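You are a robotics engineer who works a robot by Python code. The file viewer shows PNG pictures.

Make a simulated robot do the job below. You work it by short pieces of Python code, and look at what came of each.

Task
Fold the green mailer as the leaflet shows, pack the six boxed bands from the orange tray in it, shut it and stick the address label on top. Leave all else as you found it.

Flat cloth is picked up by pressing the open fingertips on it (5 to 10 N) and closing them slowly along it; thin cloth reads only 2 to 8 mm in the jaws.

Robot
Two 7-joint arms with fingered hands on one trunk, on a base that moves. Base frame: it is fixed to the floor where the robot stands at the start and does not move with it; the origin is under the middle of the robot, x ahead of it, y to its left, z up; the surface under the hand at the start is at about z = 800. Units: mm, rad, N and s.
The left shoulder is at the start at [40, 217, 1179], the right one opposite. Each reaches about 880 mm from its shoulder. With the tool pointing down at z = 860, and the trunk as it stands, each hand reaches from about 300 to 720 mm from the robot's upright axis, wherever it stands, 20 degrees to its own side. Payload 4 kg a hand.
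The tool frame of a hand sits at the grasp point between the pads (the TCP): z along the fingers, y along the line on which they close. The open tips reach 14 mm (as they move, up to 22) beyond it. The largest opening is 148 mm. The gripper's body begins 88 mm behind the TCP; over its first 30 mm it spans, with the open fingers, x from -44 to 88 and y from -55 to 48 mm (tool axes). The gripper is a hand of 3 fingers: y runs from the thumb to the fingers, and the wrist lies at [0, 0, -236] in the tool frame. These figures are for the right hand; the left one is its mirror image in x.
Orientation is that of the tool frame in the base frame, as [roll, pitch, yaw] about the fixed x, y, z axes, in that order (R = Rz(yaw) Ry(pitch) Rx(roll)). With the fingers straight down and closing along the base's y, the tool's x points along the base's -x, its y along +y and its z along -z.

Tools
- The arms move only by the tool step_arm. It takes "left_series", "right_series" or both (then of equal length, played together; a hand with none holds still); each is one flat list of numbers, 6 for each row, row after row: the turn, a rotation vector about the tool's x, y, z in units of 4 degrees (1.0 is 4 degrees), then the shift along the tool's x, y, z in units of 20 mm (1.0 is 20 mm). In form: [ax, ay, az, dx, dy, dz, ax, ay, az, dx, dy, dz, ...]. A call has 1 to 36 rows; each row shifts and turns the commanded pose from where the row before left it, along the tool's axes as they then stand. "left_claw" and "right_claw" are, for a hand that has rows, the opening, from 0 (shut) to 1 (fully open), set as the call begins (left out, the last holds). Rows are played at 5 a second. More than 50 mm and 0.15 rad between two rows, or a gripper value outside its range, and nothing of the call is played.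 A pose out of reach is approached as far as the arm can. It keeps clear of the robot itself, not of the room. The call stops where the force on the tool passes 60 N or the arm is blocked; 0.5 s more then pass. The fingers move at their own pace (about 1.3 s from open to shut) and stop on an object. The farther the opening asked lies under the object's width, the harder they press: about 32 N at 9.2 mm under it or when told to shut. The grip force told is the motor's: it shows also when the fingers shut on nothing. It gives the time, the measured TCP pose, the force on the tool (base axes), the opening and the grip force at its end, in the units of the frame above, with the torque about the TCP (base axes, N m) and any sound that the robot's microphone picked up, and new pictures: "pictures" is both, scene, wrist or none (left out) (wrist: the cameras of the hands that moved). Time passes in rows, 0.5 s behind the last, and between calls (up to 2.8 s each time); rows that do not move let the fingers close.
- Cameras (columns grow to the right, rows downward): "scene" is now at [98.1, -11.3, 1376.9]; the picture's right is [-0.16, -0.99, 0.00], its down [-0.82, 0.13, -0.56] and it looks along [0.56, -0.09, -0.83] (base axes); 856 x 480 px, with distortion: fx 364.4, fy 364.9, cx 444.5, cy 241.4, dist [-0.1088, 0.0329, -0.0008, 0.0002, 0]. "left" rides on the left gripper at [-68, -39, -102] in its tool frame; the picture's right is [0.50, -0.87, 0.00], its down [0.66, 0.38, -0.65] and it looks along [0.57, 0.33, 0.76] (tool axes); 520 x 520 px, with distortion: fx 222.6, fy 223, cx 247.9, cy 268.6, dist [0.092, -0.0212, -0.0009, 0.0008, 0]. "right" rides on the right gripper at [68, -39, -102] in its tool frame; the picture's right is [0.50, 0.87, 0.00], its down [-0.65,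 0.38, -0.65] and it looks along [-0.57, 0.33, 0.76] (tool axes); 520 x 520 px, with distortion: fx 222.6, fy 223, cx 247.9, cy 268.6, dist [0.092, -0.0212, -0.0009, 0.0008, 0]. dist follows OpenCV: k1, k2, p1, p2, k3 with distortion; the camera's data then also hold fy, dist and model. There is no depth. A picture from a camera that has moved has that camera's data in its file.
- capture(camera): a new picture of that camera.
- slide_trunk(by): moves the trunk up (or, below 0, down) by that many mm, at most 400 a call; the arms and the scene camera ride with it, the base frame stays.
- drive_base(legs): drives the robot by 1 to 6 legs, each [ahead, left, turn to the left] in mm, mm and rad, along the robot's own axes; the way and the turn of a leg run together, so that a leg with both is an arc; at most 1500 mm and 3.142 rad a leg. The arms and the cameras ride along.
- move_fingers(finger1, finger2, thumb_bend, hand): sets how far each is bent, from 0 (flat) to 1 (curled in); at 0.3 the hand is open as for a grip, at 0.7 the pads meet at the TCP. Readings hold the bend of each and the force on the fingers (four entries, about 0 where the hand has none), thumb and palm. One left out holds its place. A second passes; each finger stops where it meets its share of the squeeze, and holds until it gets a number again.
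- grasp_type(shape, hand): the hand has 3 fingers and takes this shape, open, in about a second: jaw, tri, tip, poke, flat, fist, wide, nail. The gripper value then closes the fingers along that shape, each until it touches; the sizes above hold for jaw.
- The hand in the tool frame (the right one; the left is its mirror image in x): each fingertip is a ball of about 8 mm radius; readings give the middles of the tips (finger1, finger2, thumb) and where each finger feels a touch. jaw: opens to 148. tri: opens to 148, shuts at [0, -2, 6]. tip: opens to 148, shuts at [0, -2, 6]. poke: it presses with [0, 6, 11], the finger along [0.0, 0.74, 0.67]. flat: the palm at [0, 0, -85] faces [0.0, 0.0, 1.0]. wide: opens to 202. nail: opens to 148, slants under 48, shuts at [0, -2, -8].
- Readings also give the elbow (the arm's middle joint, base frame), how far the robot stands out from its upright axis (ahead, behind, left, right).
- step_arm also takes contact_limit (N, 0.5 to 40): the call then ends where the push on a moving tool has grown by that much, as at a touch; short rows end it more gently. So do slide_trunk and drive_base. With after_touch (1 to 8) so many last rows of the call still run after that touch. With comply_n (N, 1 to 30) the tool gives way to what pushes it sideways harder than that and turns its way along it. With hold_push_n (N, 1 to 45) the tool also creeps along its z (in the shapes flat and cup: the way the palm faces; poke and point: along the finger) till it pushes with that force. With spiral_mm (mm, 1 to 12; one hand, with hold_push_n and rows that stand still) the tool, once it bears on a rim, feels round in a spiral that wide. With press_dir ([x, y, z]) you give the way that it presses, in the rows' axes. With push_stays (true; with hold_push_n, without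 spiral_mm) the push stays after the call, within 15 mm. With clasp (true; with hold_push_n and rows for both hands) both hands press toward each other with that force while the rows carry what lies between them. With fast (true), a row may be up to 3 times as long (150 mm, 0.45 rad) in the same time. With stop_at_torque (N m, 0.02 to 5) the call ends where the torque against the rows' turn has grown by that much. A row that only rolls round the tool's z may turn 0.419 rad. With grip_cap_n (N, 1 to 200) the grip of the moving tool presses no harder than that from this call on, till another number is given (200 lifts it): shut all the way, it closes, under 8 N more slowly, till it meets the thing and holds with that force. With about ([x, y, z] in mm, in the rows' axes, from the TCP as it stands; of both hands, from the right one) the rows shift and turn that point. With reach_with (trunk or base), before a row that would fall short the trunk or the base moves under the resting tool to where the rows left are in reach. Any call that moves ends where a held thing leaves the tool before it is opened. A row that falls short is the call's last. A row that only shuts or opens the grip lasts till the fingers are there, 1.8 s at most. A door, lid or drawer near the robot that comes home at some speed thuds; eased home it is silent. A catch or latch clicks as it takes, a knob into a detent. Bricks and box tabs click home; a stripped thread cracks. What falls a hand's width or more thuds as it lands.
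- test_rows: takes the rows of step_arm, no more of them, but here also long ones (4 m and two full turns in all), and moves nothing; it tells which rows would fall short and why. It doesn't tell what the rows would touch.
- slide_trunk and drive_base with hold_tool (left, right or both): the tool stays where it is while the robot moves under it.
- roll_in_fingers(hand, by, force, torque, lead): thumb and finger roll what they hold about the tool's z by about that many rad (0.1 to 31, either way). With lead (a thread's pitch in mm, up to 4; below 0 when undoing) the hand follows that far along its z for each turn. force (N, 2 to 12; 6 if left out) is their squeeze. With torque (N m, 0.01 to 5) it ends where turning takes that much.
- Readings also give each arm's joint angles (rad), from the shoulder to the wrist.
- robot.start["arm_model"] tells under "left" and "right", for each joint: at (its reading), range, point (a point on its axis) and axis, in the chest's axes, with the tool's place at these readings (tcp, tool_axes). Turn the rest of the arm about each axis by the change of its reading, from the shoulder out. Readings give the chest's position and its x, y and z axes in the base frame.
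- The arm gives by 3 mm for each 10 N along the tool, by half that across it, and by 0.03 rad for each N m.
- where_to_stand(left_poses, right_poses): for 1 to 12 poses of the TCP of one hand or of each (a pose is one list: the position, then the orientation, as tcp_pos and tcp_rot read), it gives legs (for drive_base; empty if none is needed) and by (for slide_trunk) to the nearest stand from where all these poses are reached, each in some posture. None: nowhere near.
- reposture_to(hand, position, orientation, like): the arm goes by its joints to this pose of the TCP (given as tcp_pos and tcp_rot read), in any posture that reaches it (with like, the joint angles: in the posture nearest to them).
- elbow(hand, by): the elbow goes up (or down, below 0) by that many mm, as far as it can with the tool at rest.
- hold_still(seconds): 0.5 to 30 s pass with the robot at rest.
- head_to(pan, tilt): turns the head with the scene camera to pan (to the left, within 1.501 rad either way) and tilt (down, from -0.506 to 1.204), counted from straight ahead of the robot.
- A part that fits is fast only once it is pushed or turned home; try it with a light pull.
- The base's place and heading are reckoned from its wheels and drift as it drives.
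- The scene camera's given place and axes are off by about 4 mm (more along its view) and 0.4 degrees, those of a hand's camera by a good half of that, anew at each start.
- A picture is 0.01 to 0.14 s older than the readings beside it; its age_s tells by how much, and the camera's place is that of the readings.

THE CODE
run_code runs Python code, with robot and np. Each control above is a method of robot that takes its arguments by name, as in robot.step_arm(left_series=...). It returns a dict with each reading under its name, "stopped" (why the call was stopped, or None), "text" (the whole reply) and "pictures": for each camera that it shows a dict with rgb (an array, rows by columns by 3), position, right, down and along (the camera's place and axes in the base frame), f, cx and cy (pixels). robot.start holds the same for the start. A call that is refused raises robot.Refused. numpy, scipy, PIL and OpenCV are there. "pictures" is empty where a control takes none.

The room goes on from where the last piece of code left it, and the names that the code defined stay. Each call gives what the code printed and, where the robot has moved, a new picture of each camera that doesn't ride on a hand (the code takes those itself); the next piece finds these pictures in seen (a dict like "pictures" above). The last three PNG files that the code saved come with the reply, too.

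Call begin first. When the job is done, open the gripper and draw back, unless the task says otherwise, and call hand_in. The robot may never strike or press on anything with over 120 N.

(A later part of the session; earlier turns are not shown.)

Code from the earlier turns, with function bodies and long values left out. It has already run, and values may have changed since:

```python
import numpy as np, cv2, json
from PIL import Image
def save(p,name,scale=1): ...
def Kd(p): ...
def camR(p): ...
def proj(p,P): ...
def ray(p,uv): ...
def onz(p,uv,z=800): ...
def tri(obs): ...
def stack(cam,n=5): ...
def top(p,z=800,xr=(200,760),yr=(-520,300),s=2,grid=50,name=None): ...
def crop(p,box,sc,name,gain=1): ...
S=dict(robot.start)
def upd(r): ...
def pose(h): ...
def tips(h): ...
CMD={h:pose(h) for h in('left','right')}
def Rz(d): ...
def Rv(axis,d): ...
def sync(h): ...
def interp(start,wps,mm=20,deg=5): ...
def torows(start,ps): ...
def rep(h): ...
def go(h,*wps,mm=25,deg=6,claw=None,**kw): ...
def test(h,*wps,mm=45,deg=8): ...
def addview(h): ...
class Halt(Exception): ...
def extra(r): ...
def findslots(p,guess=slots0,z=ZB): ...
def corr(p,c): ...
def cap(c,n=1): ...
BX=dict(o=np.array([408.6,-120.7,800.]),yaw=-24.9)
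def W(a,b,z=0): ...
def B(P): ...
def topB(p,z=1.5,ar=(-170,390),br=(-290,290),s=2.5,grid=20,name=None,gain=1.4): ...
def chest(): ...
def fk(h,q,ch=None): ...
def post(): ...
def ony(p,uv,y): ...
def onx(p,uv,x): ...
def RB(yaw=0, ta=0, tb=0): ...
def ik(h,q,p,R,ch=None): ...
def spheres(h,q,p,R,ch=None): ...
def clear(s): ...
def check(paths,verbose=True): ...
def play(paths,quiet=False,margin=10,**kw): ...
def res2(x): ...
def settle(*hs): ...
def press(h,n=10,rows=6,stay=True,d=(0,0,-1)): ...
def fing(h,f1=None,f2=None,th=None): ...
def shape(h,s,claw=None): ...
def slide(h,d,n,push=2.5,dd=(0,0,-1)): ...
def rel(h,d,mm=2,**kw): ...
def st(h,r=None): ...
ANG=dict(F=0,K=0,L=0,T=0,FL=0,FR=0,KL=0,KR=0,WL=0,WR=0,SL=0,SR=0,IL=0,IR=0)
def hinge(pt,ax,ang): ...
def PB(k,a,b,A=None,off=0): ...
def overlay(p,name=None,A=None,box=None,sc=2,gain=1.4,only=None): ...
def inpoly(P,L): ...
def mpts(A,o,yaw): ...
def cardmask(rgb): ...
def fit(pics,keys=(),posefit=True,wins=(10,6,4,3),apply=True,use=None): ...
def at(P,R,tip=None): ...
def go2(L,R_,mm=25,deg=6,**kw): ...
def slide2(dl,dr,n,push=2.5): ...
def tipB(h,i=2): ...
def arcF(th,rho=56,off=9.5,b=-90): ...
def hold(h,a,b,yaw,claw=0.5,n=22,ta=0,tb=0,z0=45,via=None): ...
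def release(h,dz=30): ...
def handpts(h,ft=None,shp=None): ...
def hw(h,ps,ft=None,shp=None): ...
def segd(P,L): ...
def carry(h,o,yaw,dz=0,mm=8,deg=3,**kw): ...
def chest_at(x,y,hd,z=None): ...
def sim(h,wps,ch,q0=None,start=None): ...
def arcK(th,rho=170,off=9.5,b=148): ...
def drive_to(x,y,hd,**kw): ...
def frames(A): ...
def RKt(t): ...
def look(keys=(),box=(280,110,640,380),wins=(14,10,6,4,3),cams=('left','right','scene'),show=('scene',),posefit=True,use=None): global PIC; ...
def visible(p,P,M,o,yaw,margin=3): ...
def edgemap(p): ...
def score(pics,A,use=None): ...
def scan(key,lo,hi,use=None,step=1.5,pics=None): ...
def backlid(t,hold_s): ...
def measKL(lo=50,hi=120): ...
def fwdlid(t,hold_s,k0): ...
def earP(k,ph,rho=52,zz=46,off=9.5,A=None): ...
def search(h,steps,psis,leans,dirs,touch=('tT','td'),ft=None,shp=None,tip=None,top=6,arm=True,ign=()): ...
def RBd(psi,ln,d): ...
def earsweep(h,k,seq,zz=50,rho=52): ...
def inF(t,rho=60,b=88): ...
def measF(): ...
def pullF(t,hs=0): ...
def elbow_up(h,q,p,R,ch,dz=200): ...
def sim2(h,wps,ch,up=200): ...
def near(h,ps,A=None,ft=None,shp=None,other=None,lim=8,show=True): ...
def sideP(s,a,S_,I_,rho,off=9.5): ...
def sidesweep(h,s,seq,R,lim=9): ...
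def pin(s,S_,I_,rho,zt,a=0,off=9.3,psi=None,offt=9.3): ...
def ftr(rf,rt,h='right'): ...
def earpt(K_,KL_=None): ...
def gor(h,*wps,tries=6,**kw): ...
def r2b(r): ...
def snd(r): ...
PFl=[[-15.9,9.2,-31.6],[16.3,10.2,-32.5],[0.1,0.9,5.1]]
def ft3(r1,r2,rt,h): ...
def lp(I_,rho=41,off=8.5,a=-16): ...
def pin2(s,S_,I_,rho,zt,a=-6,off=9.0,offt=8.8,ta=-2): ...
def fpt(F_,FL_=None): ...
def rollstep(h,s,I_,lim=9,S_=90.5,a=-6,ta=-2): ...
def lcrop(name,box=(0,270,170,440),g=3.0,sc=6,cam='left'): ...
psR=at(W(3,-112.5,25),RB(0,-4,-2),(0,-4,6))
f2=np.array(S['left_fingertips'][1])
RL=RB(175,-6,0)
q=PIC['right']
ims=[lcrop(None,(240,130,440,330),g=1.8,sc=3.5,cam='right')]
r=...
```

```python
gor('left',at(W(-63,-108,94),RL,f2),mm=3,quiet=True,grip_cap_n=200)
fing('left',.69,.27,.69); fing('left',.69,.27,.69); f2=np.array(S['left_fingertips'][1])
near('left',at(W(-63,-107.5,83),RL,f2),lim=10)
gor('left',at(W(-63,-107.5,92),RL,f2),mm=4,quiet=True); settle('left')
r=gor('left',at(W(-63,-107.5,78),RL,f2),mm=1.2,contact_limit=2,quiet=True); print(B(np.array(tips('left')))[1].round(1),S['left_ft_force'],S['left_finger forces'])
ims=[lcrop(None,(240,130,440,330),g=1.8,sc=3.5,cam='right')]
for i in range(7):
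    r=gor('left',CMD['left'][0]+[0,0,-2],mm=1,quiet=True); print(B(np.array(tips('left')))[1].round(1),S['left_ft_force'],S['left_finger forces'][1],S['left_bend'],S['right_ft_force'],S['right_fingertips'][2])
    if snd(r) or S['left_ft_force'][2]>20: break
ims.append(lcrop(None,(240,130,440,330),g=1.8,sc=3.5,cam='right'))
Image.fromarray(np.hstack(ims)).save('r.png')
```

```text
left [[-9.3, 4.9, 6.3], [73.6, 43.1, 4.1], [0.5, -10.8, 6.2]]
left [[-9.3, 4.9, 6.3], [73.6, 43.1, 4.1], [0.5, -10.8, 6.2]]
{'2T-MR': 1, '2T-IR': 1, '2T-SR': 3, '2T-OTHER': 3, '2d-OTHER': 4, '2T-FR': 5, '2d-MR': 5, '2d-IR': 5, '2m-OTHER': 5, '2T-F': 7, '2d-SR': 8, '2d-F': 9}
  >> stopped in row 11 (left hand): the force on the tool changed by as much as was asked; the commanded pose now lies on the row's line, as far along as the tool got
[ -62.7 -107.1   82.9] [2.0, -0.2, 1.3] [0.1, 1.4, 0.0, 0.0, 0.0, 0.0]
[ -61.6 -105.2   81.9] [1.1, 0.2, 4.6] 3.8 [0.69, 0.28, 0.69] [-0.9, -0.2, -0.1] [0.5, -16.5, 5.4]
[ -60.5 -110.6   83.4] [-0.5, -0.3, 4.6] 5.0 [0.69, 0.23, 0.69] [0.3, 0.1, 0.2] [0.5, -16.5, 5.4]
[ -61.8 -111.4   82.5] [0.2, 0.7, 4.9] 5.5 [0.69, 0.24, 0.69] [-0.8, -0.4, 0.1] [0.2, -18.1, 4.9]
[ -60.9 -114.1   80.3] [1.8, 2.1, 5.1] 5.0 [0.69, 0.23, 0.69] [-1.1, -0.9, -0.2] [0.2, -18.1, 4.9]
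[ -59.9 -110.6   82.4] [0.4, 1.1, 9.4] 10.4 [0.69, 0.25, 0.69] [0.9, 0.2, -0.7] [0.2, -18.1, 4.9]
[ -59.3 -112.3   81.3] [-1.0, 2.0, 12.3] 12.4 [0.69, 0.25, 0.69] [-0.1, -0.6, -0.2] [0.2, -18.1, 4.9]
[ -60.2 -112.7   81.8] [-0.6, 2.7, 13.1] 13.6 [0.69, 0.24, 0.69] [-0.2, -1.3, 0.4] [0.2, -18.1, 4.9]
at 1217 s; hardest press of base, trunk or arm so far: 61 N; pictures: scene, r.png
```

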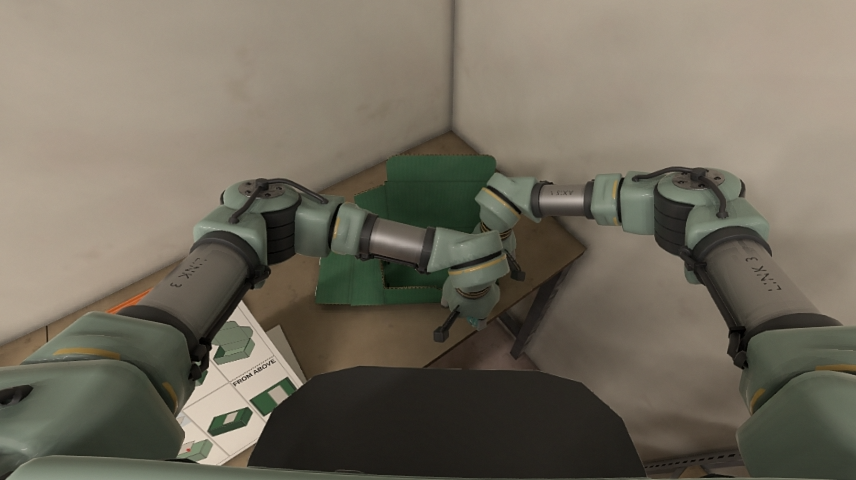

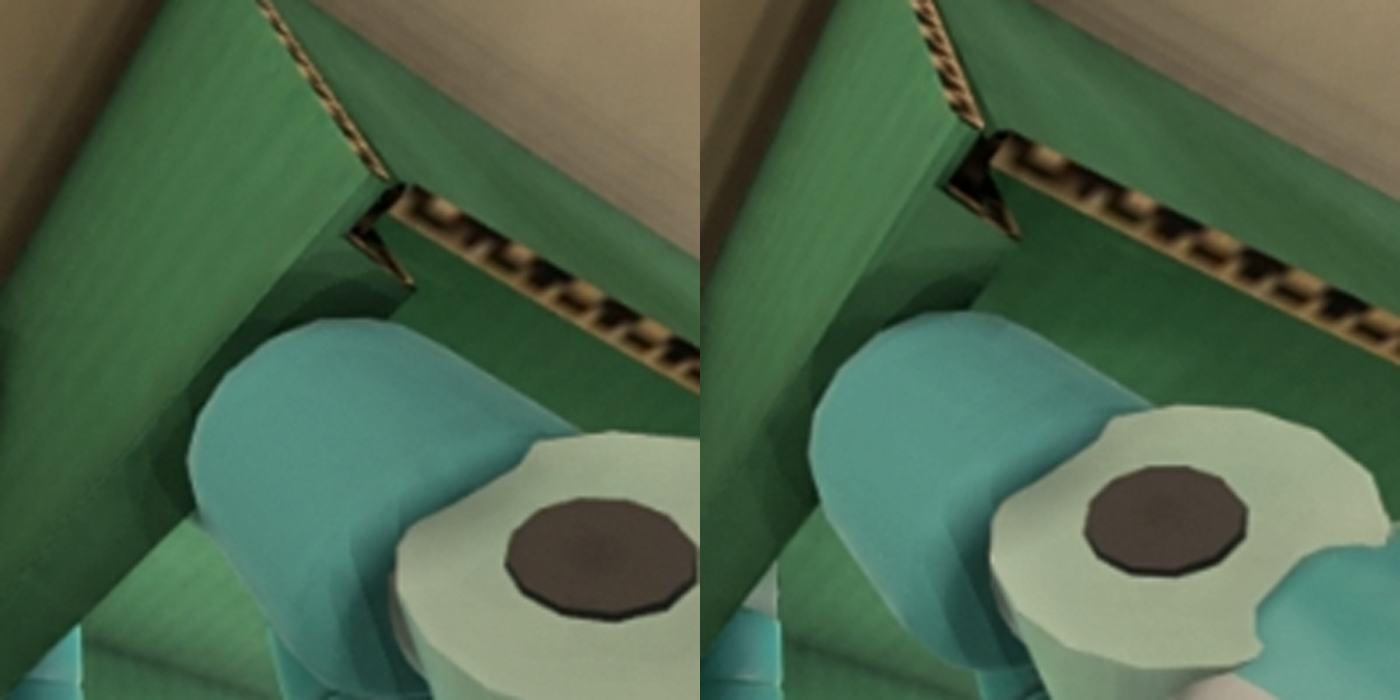

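```python
def bmove(h,d,mm=1,**kw): return gor(h,CMD[h][0]+Rz(BX['yaw'])@np.array(d,float),mm=mm,quiet=True,**kw)
r=bmove('left',(0,5,0)); print(B(np.array(tips('left')))[1].round(1),Rz(-BX['yaw'])@S['left_ft_force'],S['left_finger forces'][1],S['right_ft_force'])
ims=[lcrop(None,(240,130,440,330),g=1.8,sc=3.5,cam='right')]
for i in range(4):
    r=bmove('left',(-.5,.8,-2)); print(B(np.array(tips('left')))[1].round(1),(Rz(-BX['yaw'])@S['left_ft_force']).round(1),S['left_finger forces'][1],S['left_bend'],S['right_ft_force'],S['right_fingertips'][2])
    if snd(r) or S['left_ft_force'][2]>22: break
ims.append(lcrop(None,(240,130,440,330),g=1.8,sc=3.5,cam='right'))
Image.fromarray(np.hstack(ims)).save('r.png')
look(None,show=('scene','left'))
```

```text
[ -61.6 -107.4   81.3] [-0.23010816  0.32718532 11.5       ] 12.2 [1.2, 0.5, 0.4]
[ -61.  -106.7   81.3] [-2.   0.7 14. ] 13.9 [0.69, 0.23, 0.69] [1.9, -0.9, -1.3] [0.2, -18.1, 4.9]
[ -60.3 -106.7   80. ] [-1.9  1.7 14.3] 14.8 [0.69, 0.22, 0.69] [0.6, 0.2, -0.2] [0.2, -18.1, 4.9]
[ -61.5 -108.1   80.8] [-2.1  1.4 15.3] 15.6 [0.69, 0.21, 0.69] [1.1, -1.1, 0.6] [0.2, -18.1, 4.9]
[ -60.1 -107.8   79.8] [-3.9  1.7 16.9] 17.2 [0.69, 0.2, 0.69] [1.0, -1.4, 0.2] [0.2, -18.1, 4.9]
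at 1222 s; hardest press of base, trunk or arm so far: 61 N; pictures: scene, r.png, scene_o.png, left_o.png
```

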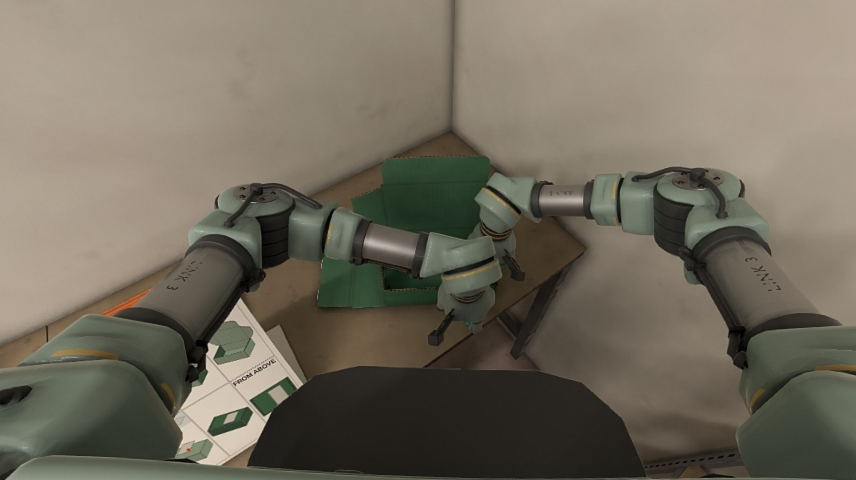

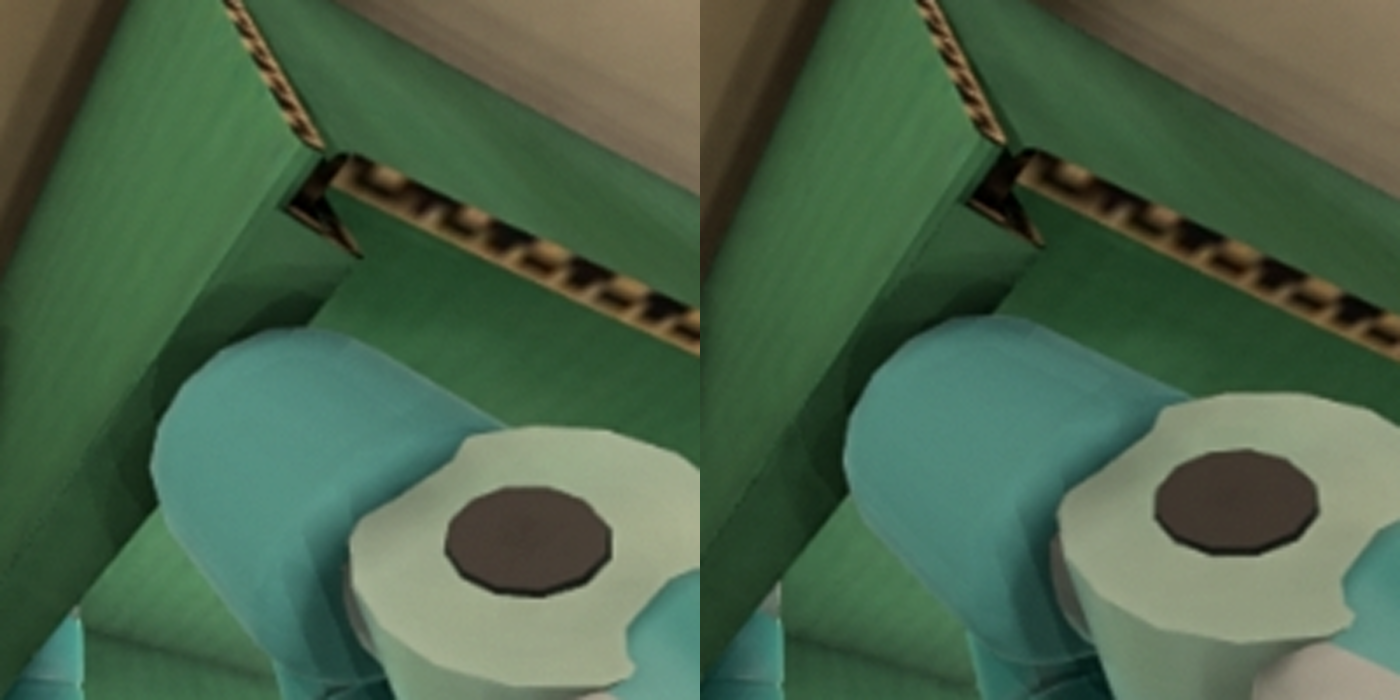

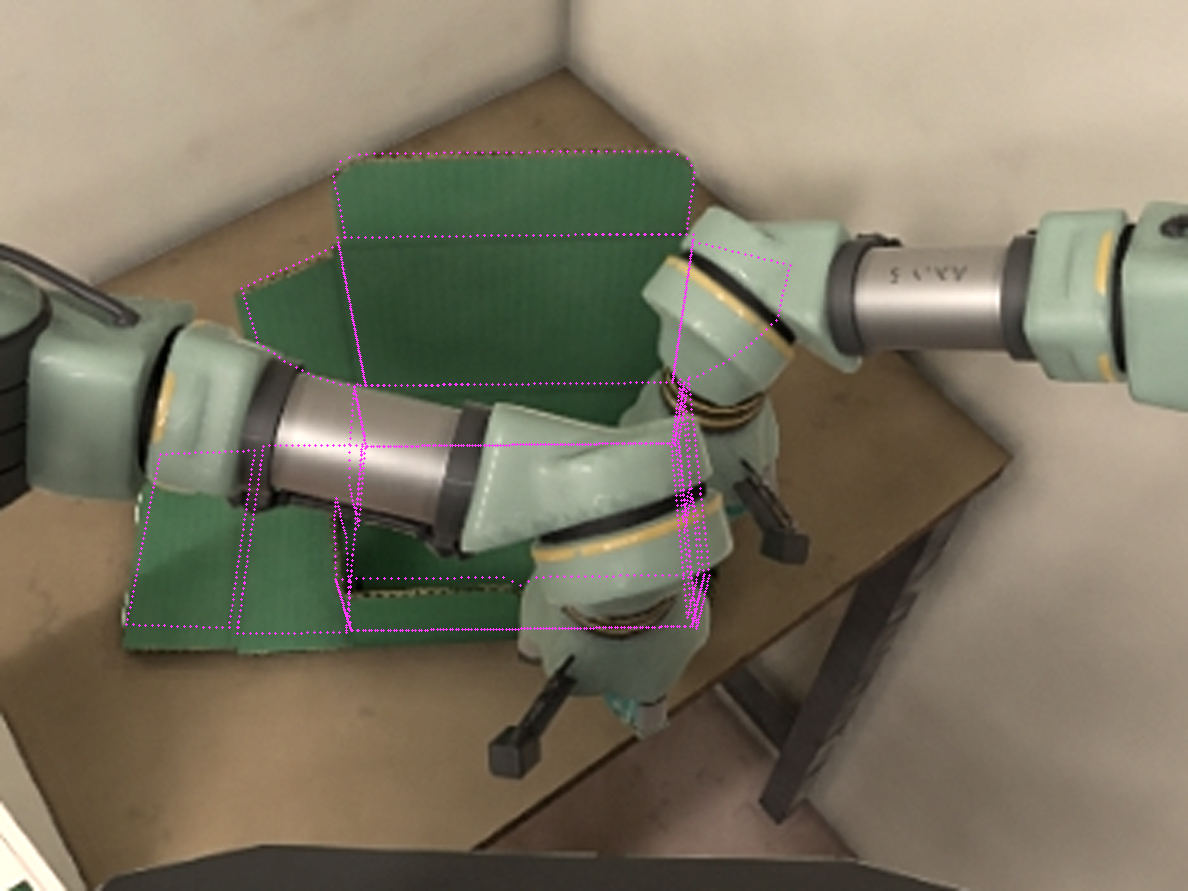

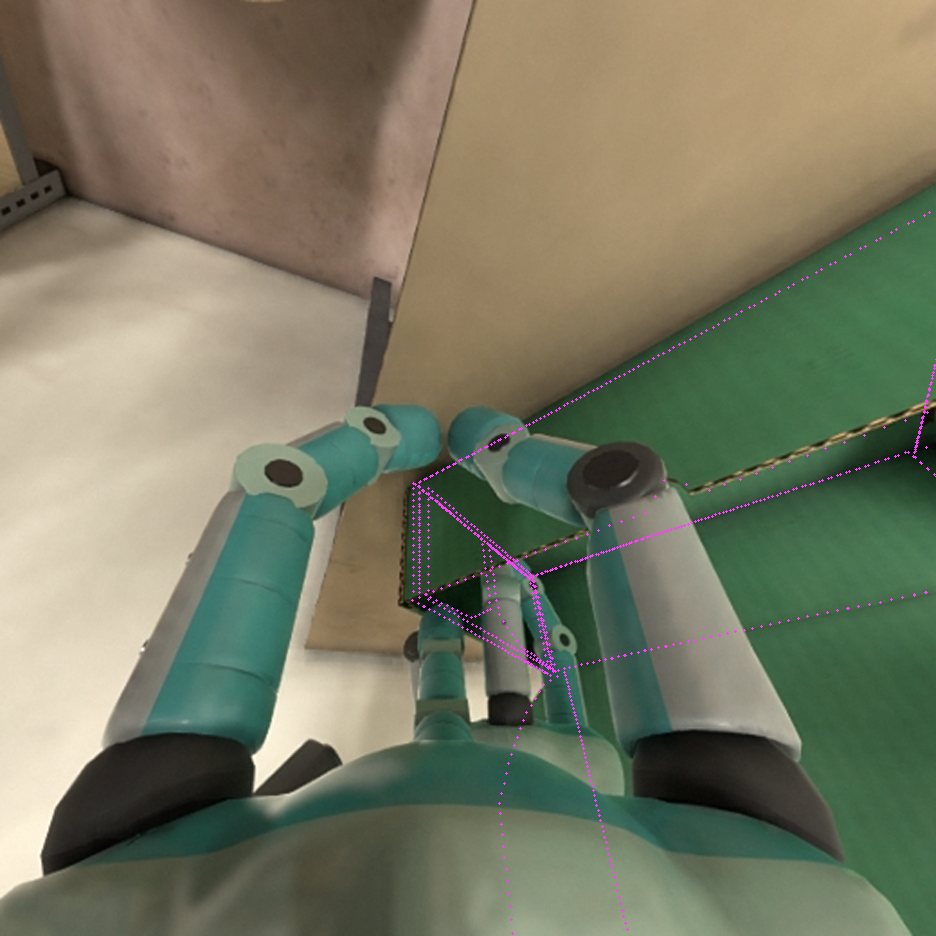

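```python
fit(list(PIC.values()),keys=['K','F'],wins=(14,10,6,4,3))
print(B(np.array(tips('left')))[1].round(1))
r=upd(robot.step_arm(right_series=[0]*6*6,right_claw=0.2)); extra(r); print(S['right_fingertips'],S['right_finger forces'],S['left_ft_force'],B(np.array(tips('right'))).round(1))
r=upd(robot.hold_still(seconds=1)); extra(r); print(S['right_finger forces'])
lcrop('r.png',(160,60,460,400),g=1.8,sc=3,cam='right');
```

```text
fit [ 376.3 -197.4  -32.1] {'K': 88.9, 'F': 91.8} n 876 med 0.84
[ -59.3 -105.    79.8]
  >> heard: click, click
[[19.7, 11.2, 6.1], [-20.1, 12.4, 6.0], [0.4, -23.1, 6.4]] [0.0, 0.0, 0.0, 0.0, 0.0, 0.0] [-0.5, 1.5, 14.3] [[ -23.4  -92.6   23.5]
 [  16.2  -95.5   26.4]
 [  -7.7 -128.7   23.4]]
[0.0, 0.0, 0.1, 0.0, 0.0, 0.0]
at 1226 s; hardest press of base, trunk or arm so far: 61 N; pictures: scene, r.png
```

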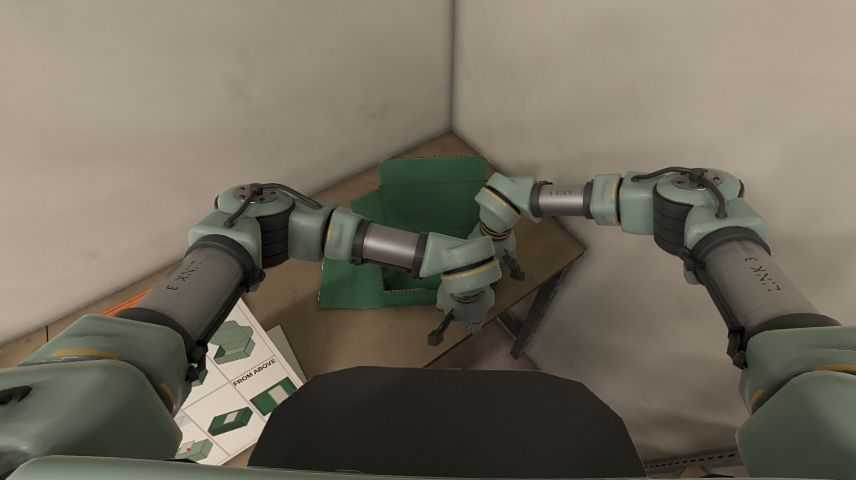

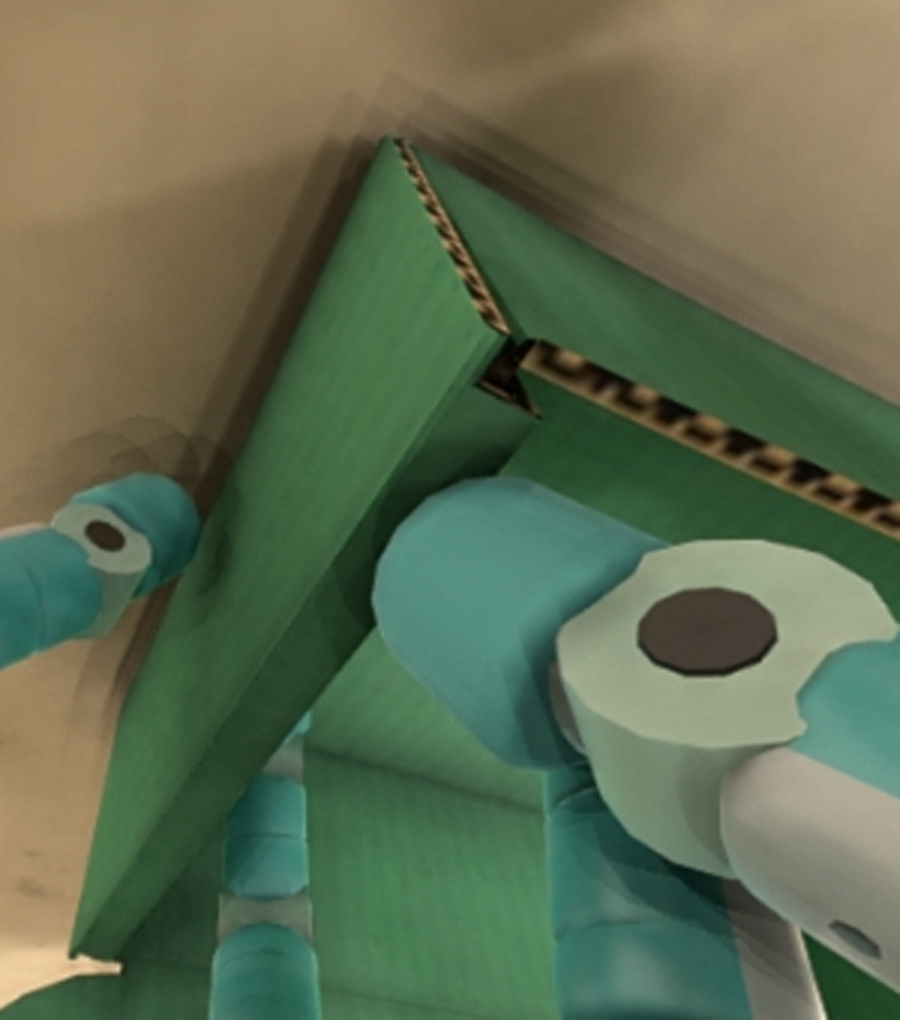

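```python
bmove('left',(1,-1.5,14),mm=2); bmove('left',(0,0,16),mm=5); print(S['right_finger forces'])
gor('left',(W(-120,30,130),RB(160,-3,0)),quiet=True); 
r=upd(robot.step_arm(right_series=[0]*6*6,right_claw=0.33)); extra(r); sync('right')
gor('right',CMD['right'][0]+[0,0,85],mm=12,quiet=True)
gor('left',(W(-20,30,125),RB(125,-3,0)),claw=.3,quiet=True); settle('left','right')
look(('K','F','SR','FL','KL'),show=('scene','left','right'),wins=(12,8,5,3))
```

```text
[0.0, 0.0, 0.0, 0.0, 0.0, 0.1]
fit [ 375.4 -195.9  -32. ] {'K': 89.2, 'F': 91.2, 'SR': 87.4, 'FL': 84.4, 'KL': 83.5} n 1532 med 0.51
at 1237 s; hardest press of base, trunk or arm so far: 61 N; pictures: scene, scene_o.png, left_o.png, right_o.png
```

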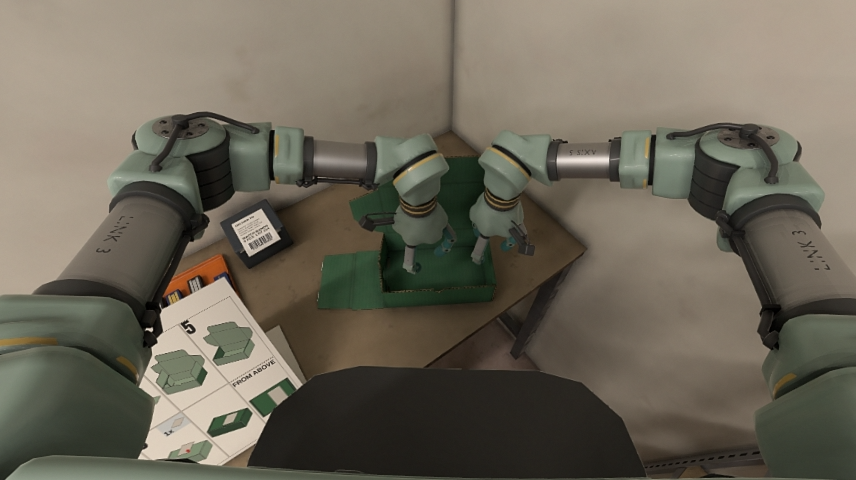

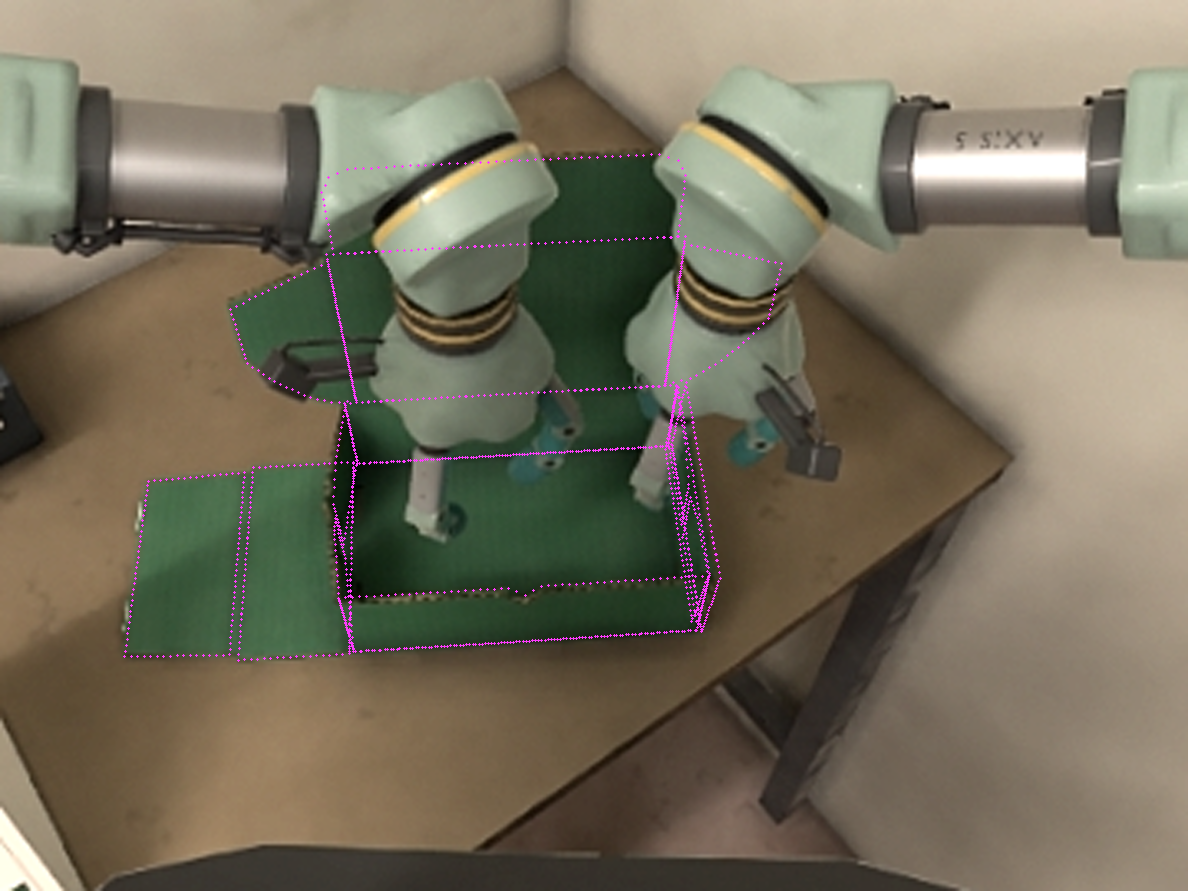

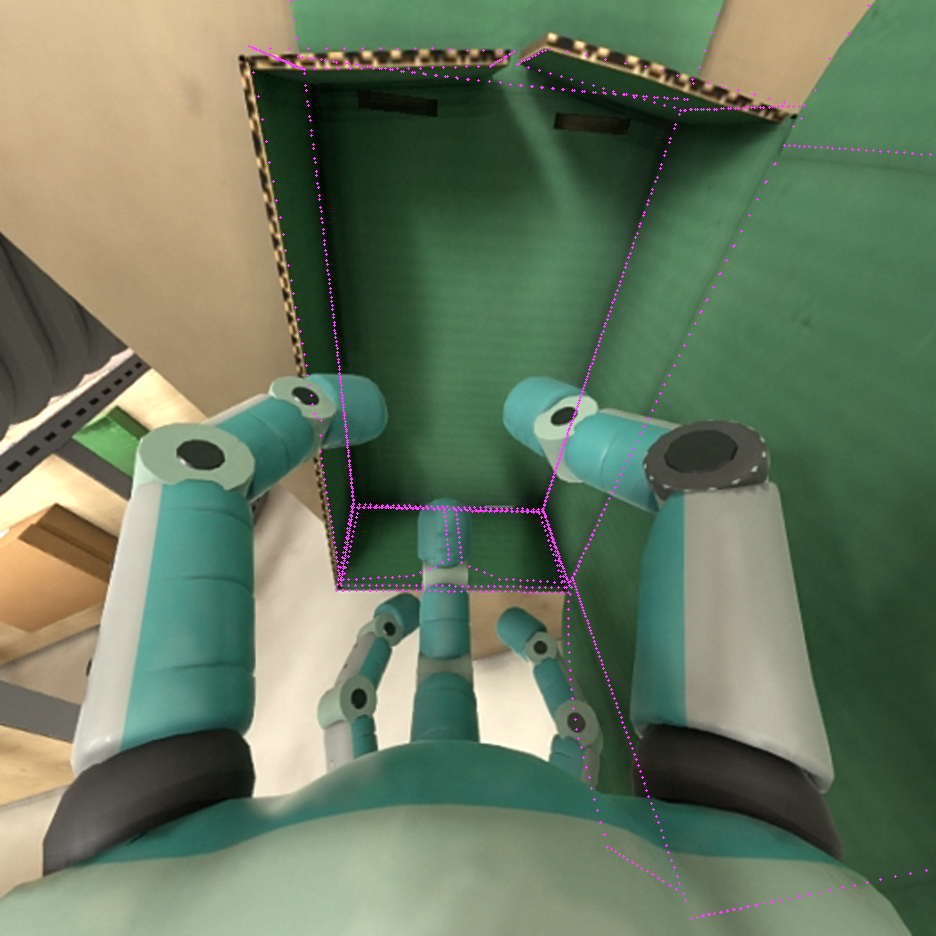

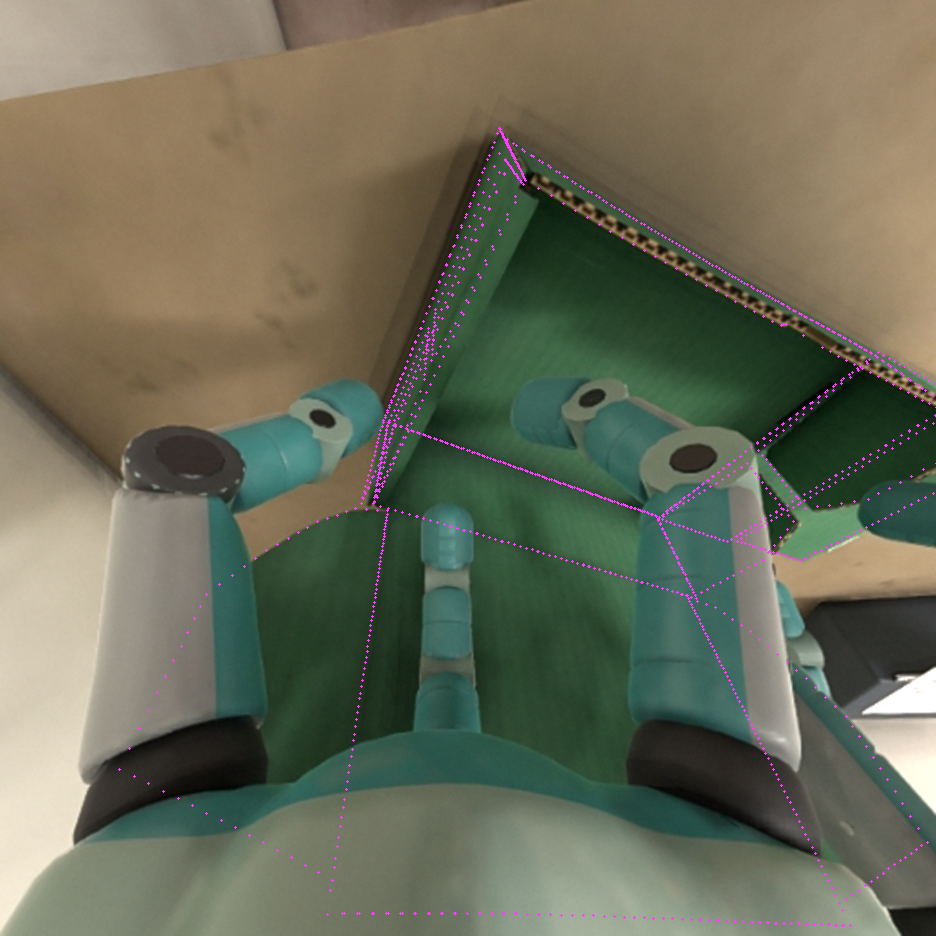

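```python
ANG.update(SR=89,IR=180)
BX0=dict(o=BX['o'].copy(),yaw=BX['yaw'])
for o,yaw in (((372,-215),-36),((372,-215),-42)):
    BX['o']=np.r_[o,800.]; BX['yaw']=yaw
    RSL=RB(180,0,10)
    seqL=[(0,0,-50,58),(8,6,-50,58),(20,14,-46,58),(35,20,-40,58),(50,22,-30,58),(65,24,-20,58),(80,25,-10,58),(90,30,-8,57),(90,60,0,55),(90,100,0,55)]
    wp=[at(W(-50,285,12),RSL),at(W(-50,252,12),RSL)]+[at(sideP(1,a,S_,I_,rho),RSL) for S_,I_,a,rho in seqL[1:]]
    print(o,yaw,W(-74.5,-115.5,0).round(0),sim('left',wp,chest(),q0=S['left_joint angles'])[0])
    near('left',wp[0],None,PFl,'poke',lim=30)
    print(sim('left',[pin2(1,90,I_,45,56)[0] for I_ in (98,110,135,170)],chest(),q0=S['left_joint angles'])[0])
    print(sim('right',[(W(0,-48,16),RB(60,0,0)),at(W(-63,108,83),RB(5,-6,0),(-73.6,43.1,4.1))],chest(),q0=S['right_joint angles'])[0])
BX.update(BX0)
```

```text
(372, -215) -36 [ 244. -265.  800.] {'leaf': (36, 10), 'disp': (58, 8), 'ik': (46, 12)}
{'tT-table': 4, 'td-table': 6, 'tm-table': 14, 'tT-IL': 16, 'td-IL': 21}
{'leaf': (37, 6), 'ik': (50, 16)}
{'ik': (47, 7)}
(372, -215) -42 [ 239. -251.  800.] {'leaf': (51, 11), 'disp': (34, 9), 'ik': (46, 13)}
{'tT-table': 4, 'td-table': 6, 'tm-table': 14, 'tT-IL': 16, 'td-IL': 21, 'tp-disp': 29}
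{'leaf': (42, 6), 'ik': (50, 16)}
{'ik': (47, 7)}
at 1237 s; hardest press of base, trunk or arm so far: 61 N; pictures: none, as the robot has not moved
```

```python
gor('left',(W(-50,150,125),RB(170,0,3)),(W(-50,235,70),RB(177,0,8)),quiet=False)
shape('left','poke')
RF=RB(90,0,0); Pp=PB('F',-74.5-46,-8)
gor('right',(W(-45,-70,115),RB(45,0,0)),at(W(*Pp)+[0,0,55],RF,(0,-2,6)),claw=.35,deg=8,quiet=True); gor('right',at(W(*Pp),RF,(0,-2,6)),mm=10,quiet=True); settle('right')
r=upd(robot.step_arm(right_series=[0]*6*8,right_claw=0,grip_cap_n=16)); extra(r); print(S['right_grip_width'],S['right_finger forces'],S['right_ft_force'])
carry('right',(372,-218),-36); settle('right')
look(('K','F'),show=('scene',),wins=(14,10,6,4,3))
```

```text
clear: {'arms': (20, 0)}
l t=1240.9 p=[459.1  32.2 869.5] err=[ 1.7  2.3 -0.5] 0.3deg F=[-0.1, 0.0, 0.2] ff=[0.1, 0.0, 0.0, 0.0, 0.0, 0.0] w=43.9 elb=[451.3, 321.9, 1204.3]
left [[-16.0, 9.6, -30.3], [15.9, 9.4, -30.5], [0.1, 3.0, 5.2]]
2.5 [15.7, 15.0, 0.1, 0.0, 17.0, 0.0] [0.5, -0.3, 0.1]
r t=1253.8 p=[ 306.4 -178.3  850.1] err=[-0.9 -0.1 -1.9] 0.3deg F=[0.1, 0.7, 1.3] ff=[14.7, 17.2, 0.0, 0.1, 17.8, 0.0] w=2.0 elb=[119.2, -323.8, 1237.9]
fit [ 377.3 -212.3  -30.7] {'K': 89.2, 'F': 89.8} n 1071 med 0.48
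at 1254 s; hardest press of base, trunk or arm so far: 61 N; pictures: scene, scene_o.png
```

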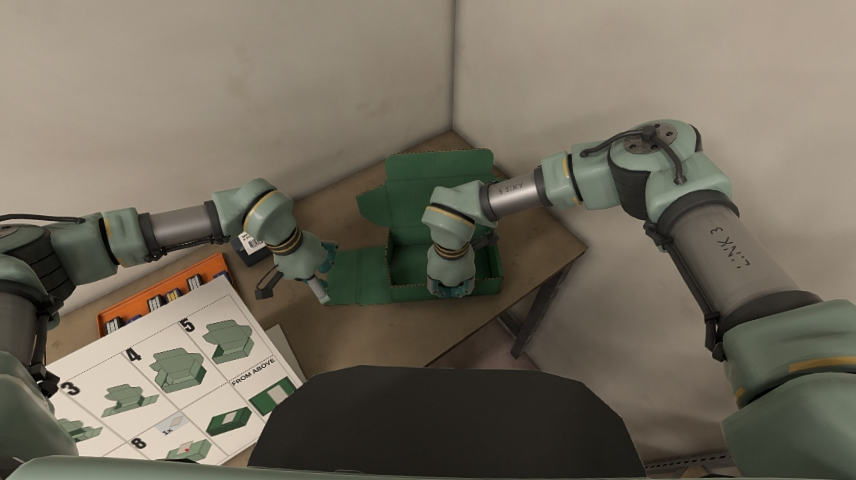

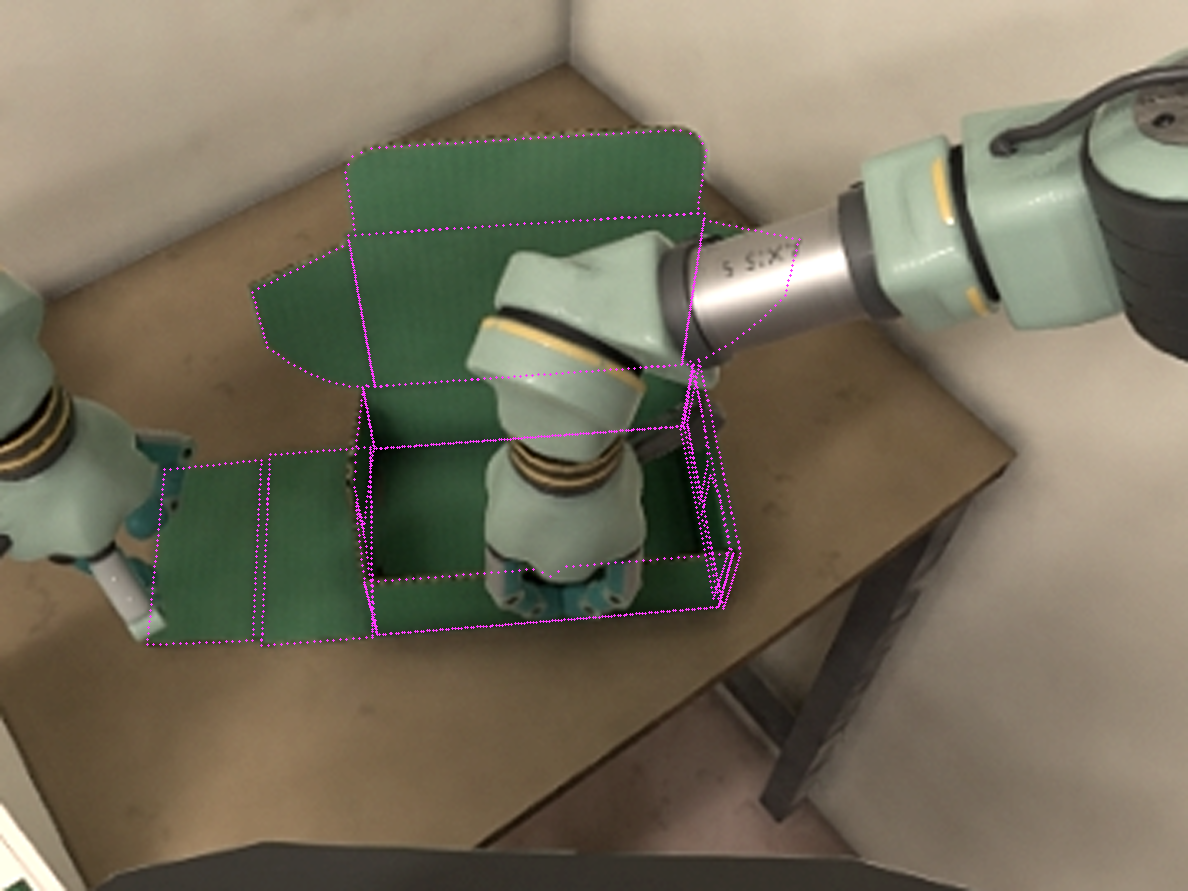

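```python
carry('right',(372,-218),-37,dz=3); settle('right')
look(('K','F'),show=(),wins=(14,10,6,4,3))
RSL=RB(179,0,10)
near('left',at(W(-45,286,12),RSL),lim=25)
gor('left',at(W(-45,288,50),RSL),quiet=False); gor('left',at(W(-45,286,12),RSL),mm=8,quiet=True); settle('left')
# tip about the back edge
def tipped(ps,deg):
    c=W(73.5,0,0); Rr=Rz(BX['yaw'])@Rv([0,1,0],deg)@Rz(-BX['yaw']); return (c+Rr@(ps[0]-c),Rr@ps[1])
psF=(CMD['right'][0]-[0,0,3],CMD['right'][1].copy()); print(B(tipped(psF,12)[0]))
gor('right',tipped(psF,6),tipped(psF,12),mm=5,deg=2,quiet=True); settle('right'); print(S['right_ft_force'])
look(None,show=('scene','left'),box=(230,110,590,380))
```

```text
r t=1255.5 p=[ 305.6 -175.8  852.8] err=[ 0.4  0.7 -0.3] 0.4deg F=[-0.7, -0.5, 0.0] ff=[14.6, 17.6, 0.0, 0.1, 19.2, 0.0] w=2.1 elb=[121.2, -325.8, 1240.7]
fit [ 371.7 -218.8  -38.2] {'K': 88.3, 'F': 90.6} n 1162 med 0.5
{'tT-table': 3, 'td-table': 6, 'tm-table': 14, 'tT-IL': 18, 'td-IL': 23}
l t=1257.2 p=[516.9  36.8 853.6] err=[ 0.5 -1.3 -1.1] 0.2deg F=[-0.1, -0.2, -0.3] ff=[0.0, 0.0, 0.0, 0.0, 0.0, 0.0] w=0.1 elb=[450.1, 315.1, 1199.2]
[-64.84449513  -6.86706219  80.62529401]
[-0.1, -0.2, 0.1]
at 1262 s; hardest press of base, trunk or arm so far: 61 N; pictures: scene, scene_o.png, left_o.png
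```

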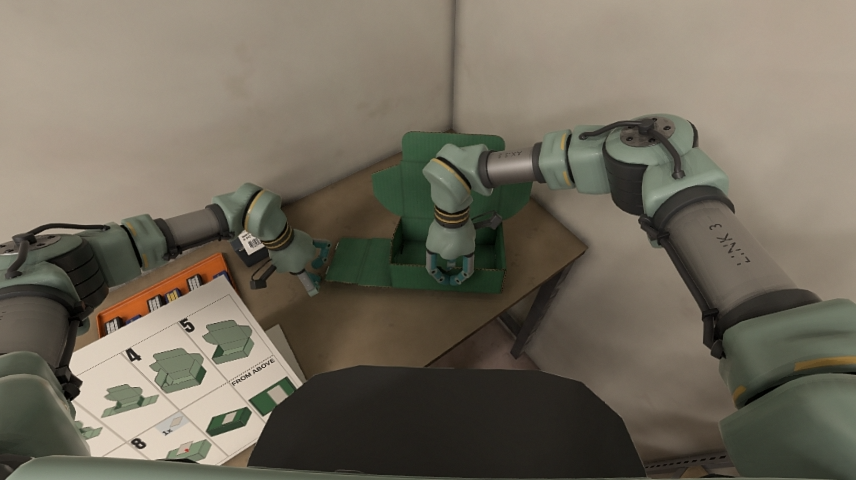

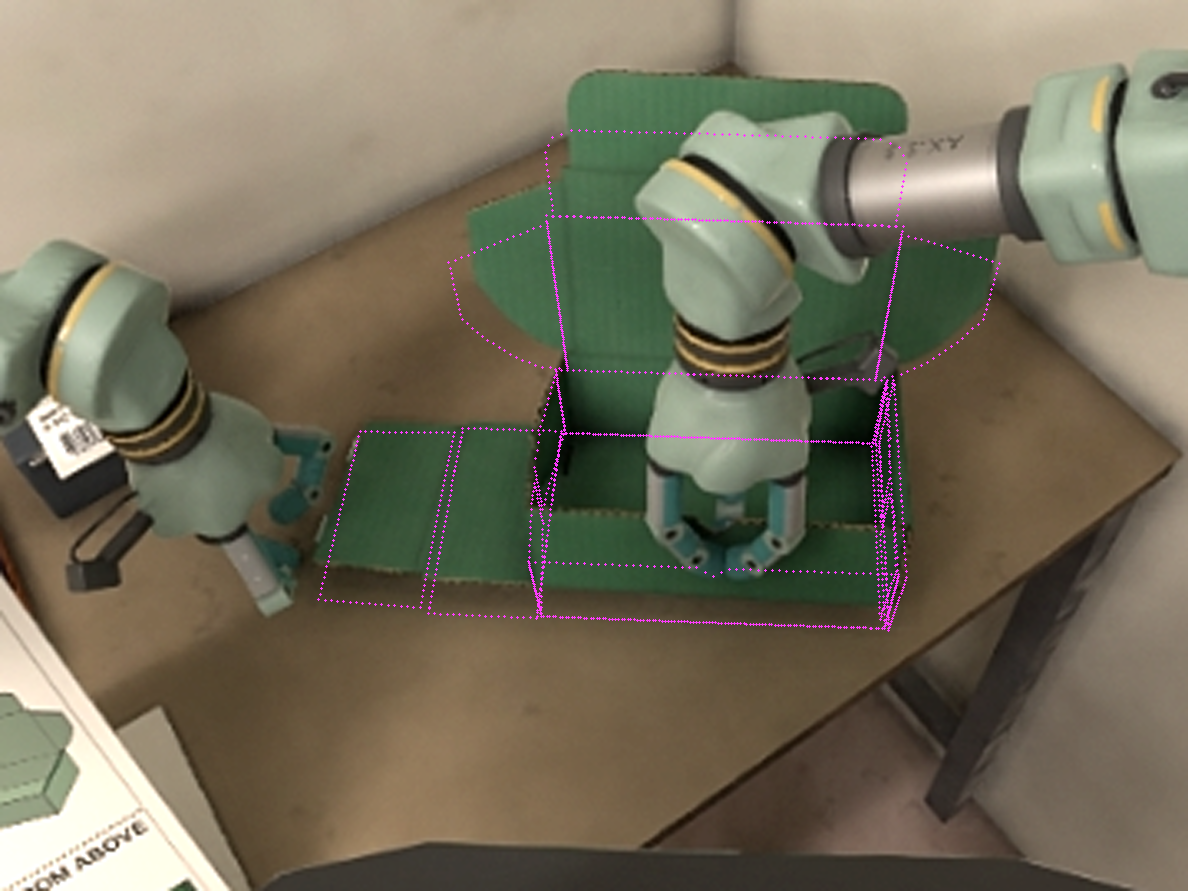

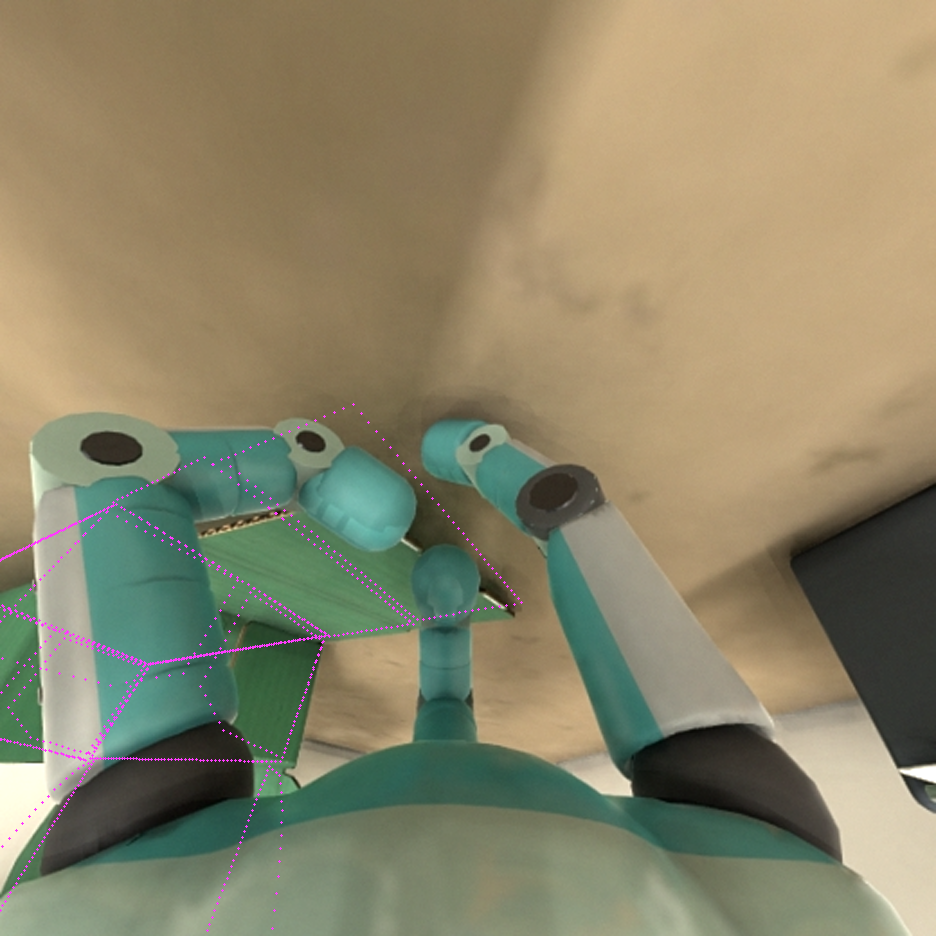

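```python
gor('right',tipped(psF,11),mm=5,deg=2,quiet=True)
r=gor('left',at(W(-45,253,12),RSL),mm=4,quiet=True); print(S['left_finger forces'],S['left_ft_force'])
gor('right',tipped(psF,5),psF,mm=4,deg=2,quiet=True); settle('right'); print(S['left_finger forces'],S['right_ft_force'])
ANG.update(SL=5,IL=2)
look(('K','F','SL','IL'),show=('left',),wins=(10,8,5,3))
```

```text
[0.0, 0.0, 0.0, 0.0, 0.2, 0.0] [-0.5, -0.5, 0.0]
[0.0, 0.1, 0.0, 0.1, 0.4, 0.1] [-0.3, -0.7, 1.4]
fit [ 369.8 -220.1  -41. ] {'K': 89.0, 'F': 90.1, 'SL': 8.7, 'IL': 1.0} n 1243 med 0.52
at 1268 s; hardest press of base, trunk or arm so far: 61 N; pictures: scene, left_o.png
```

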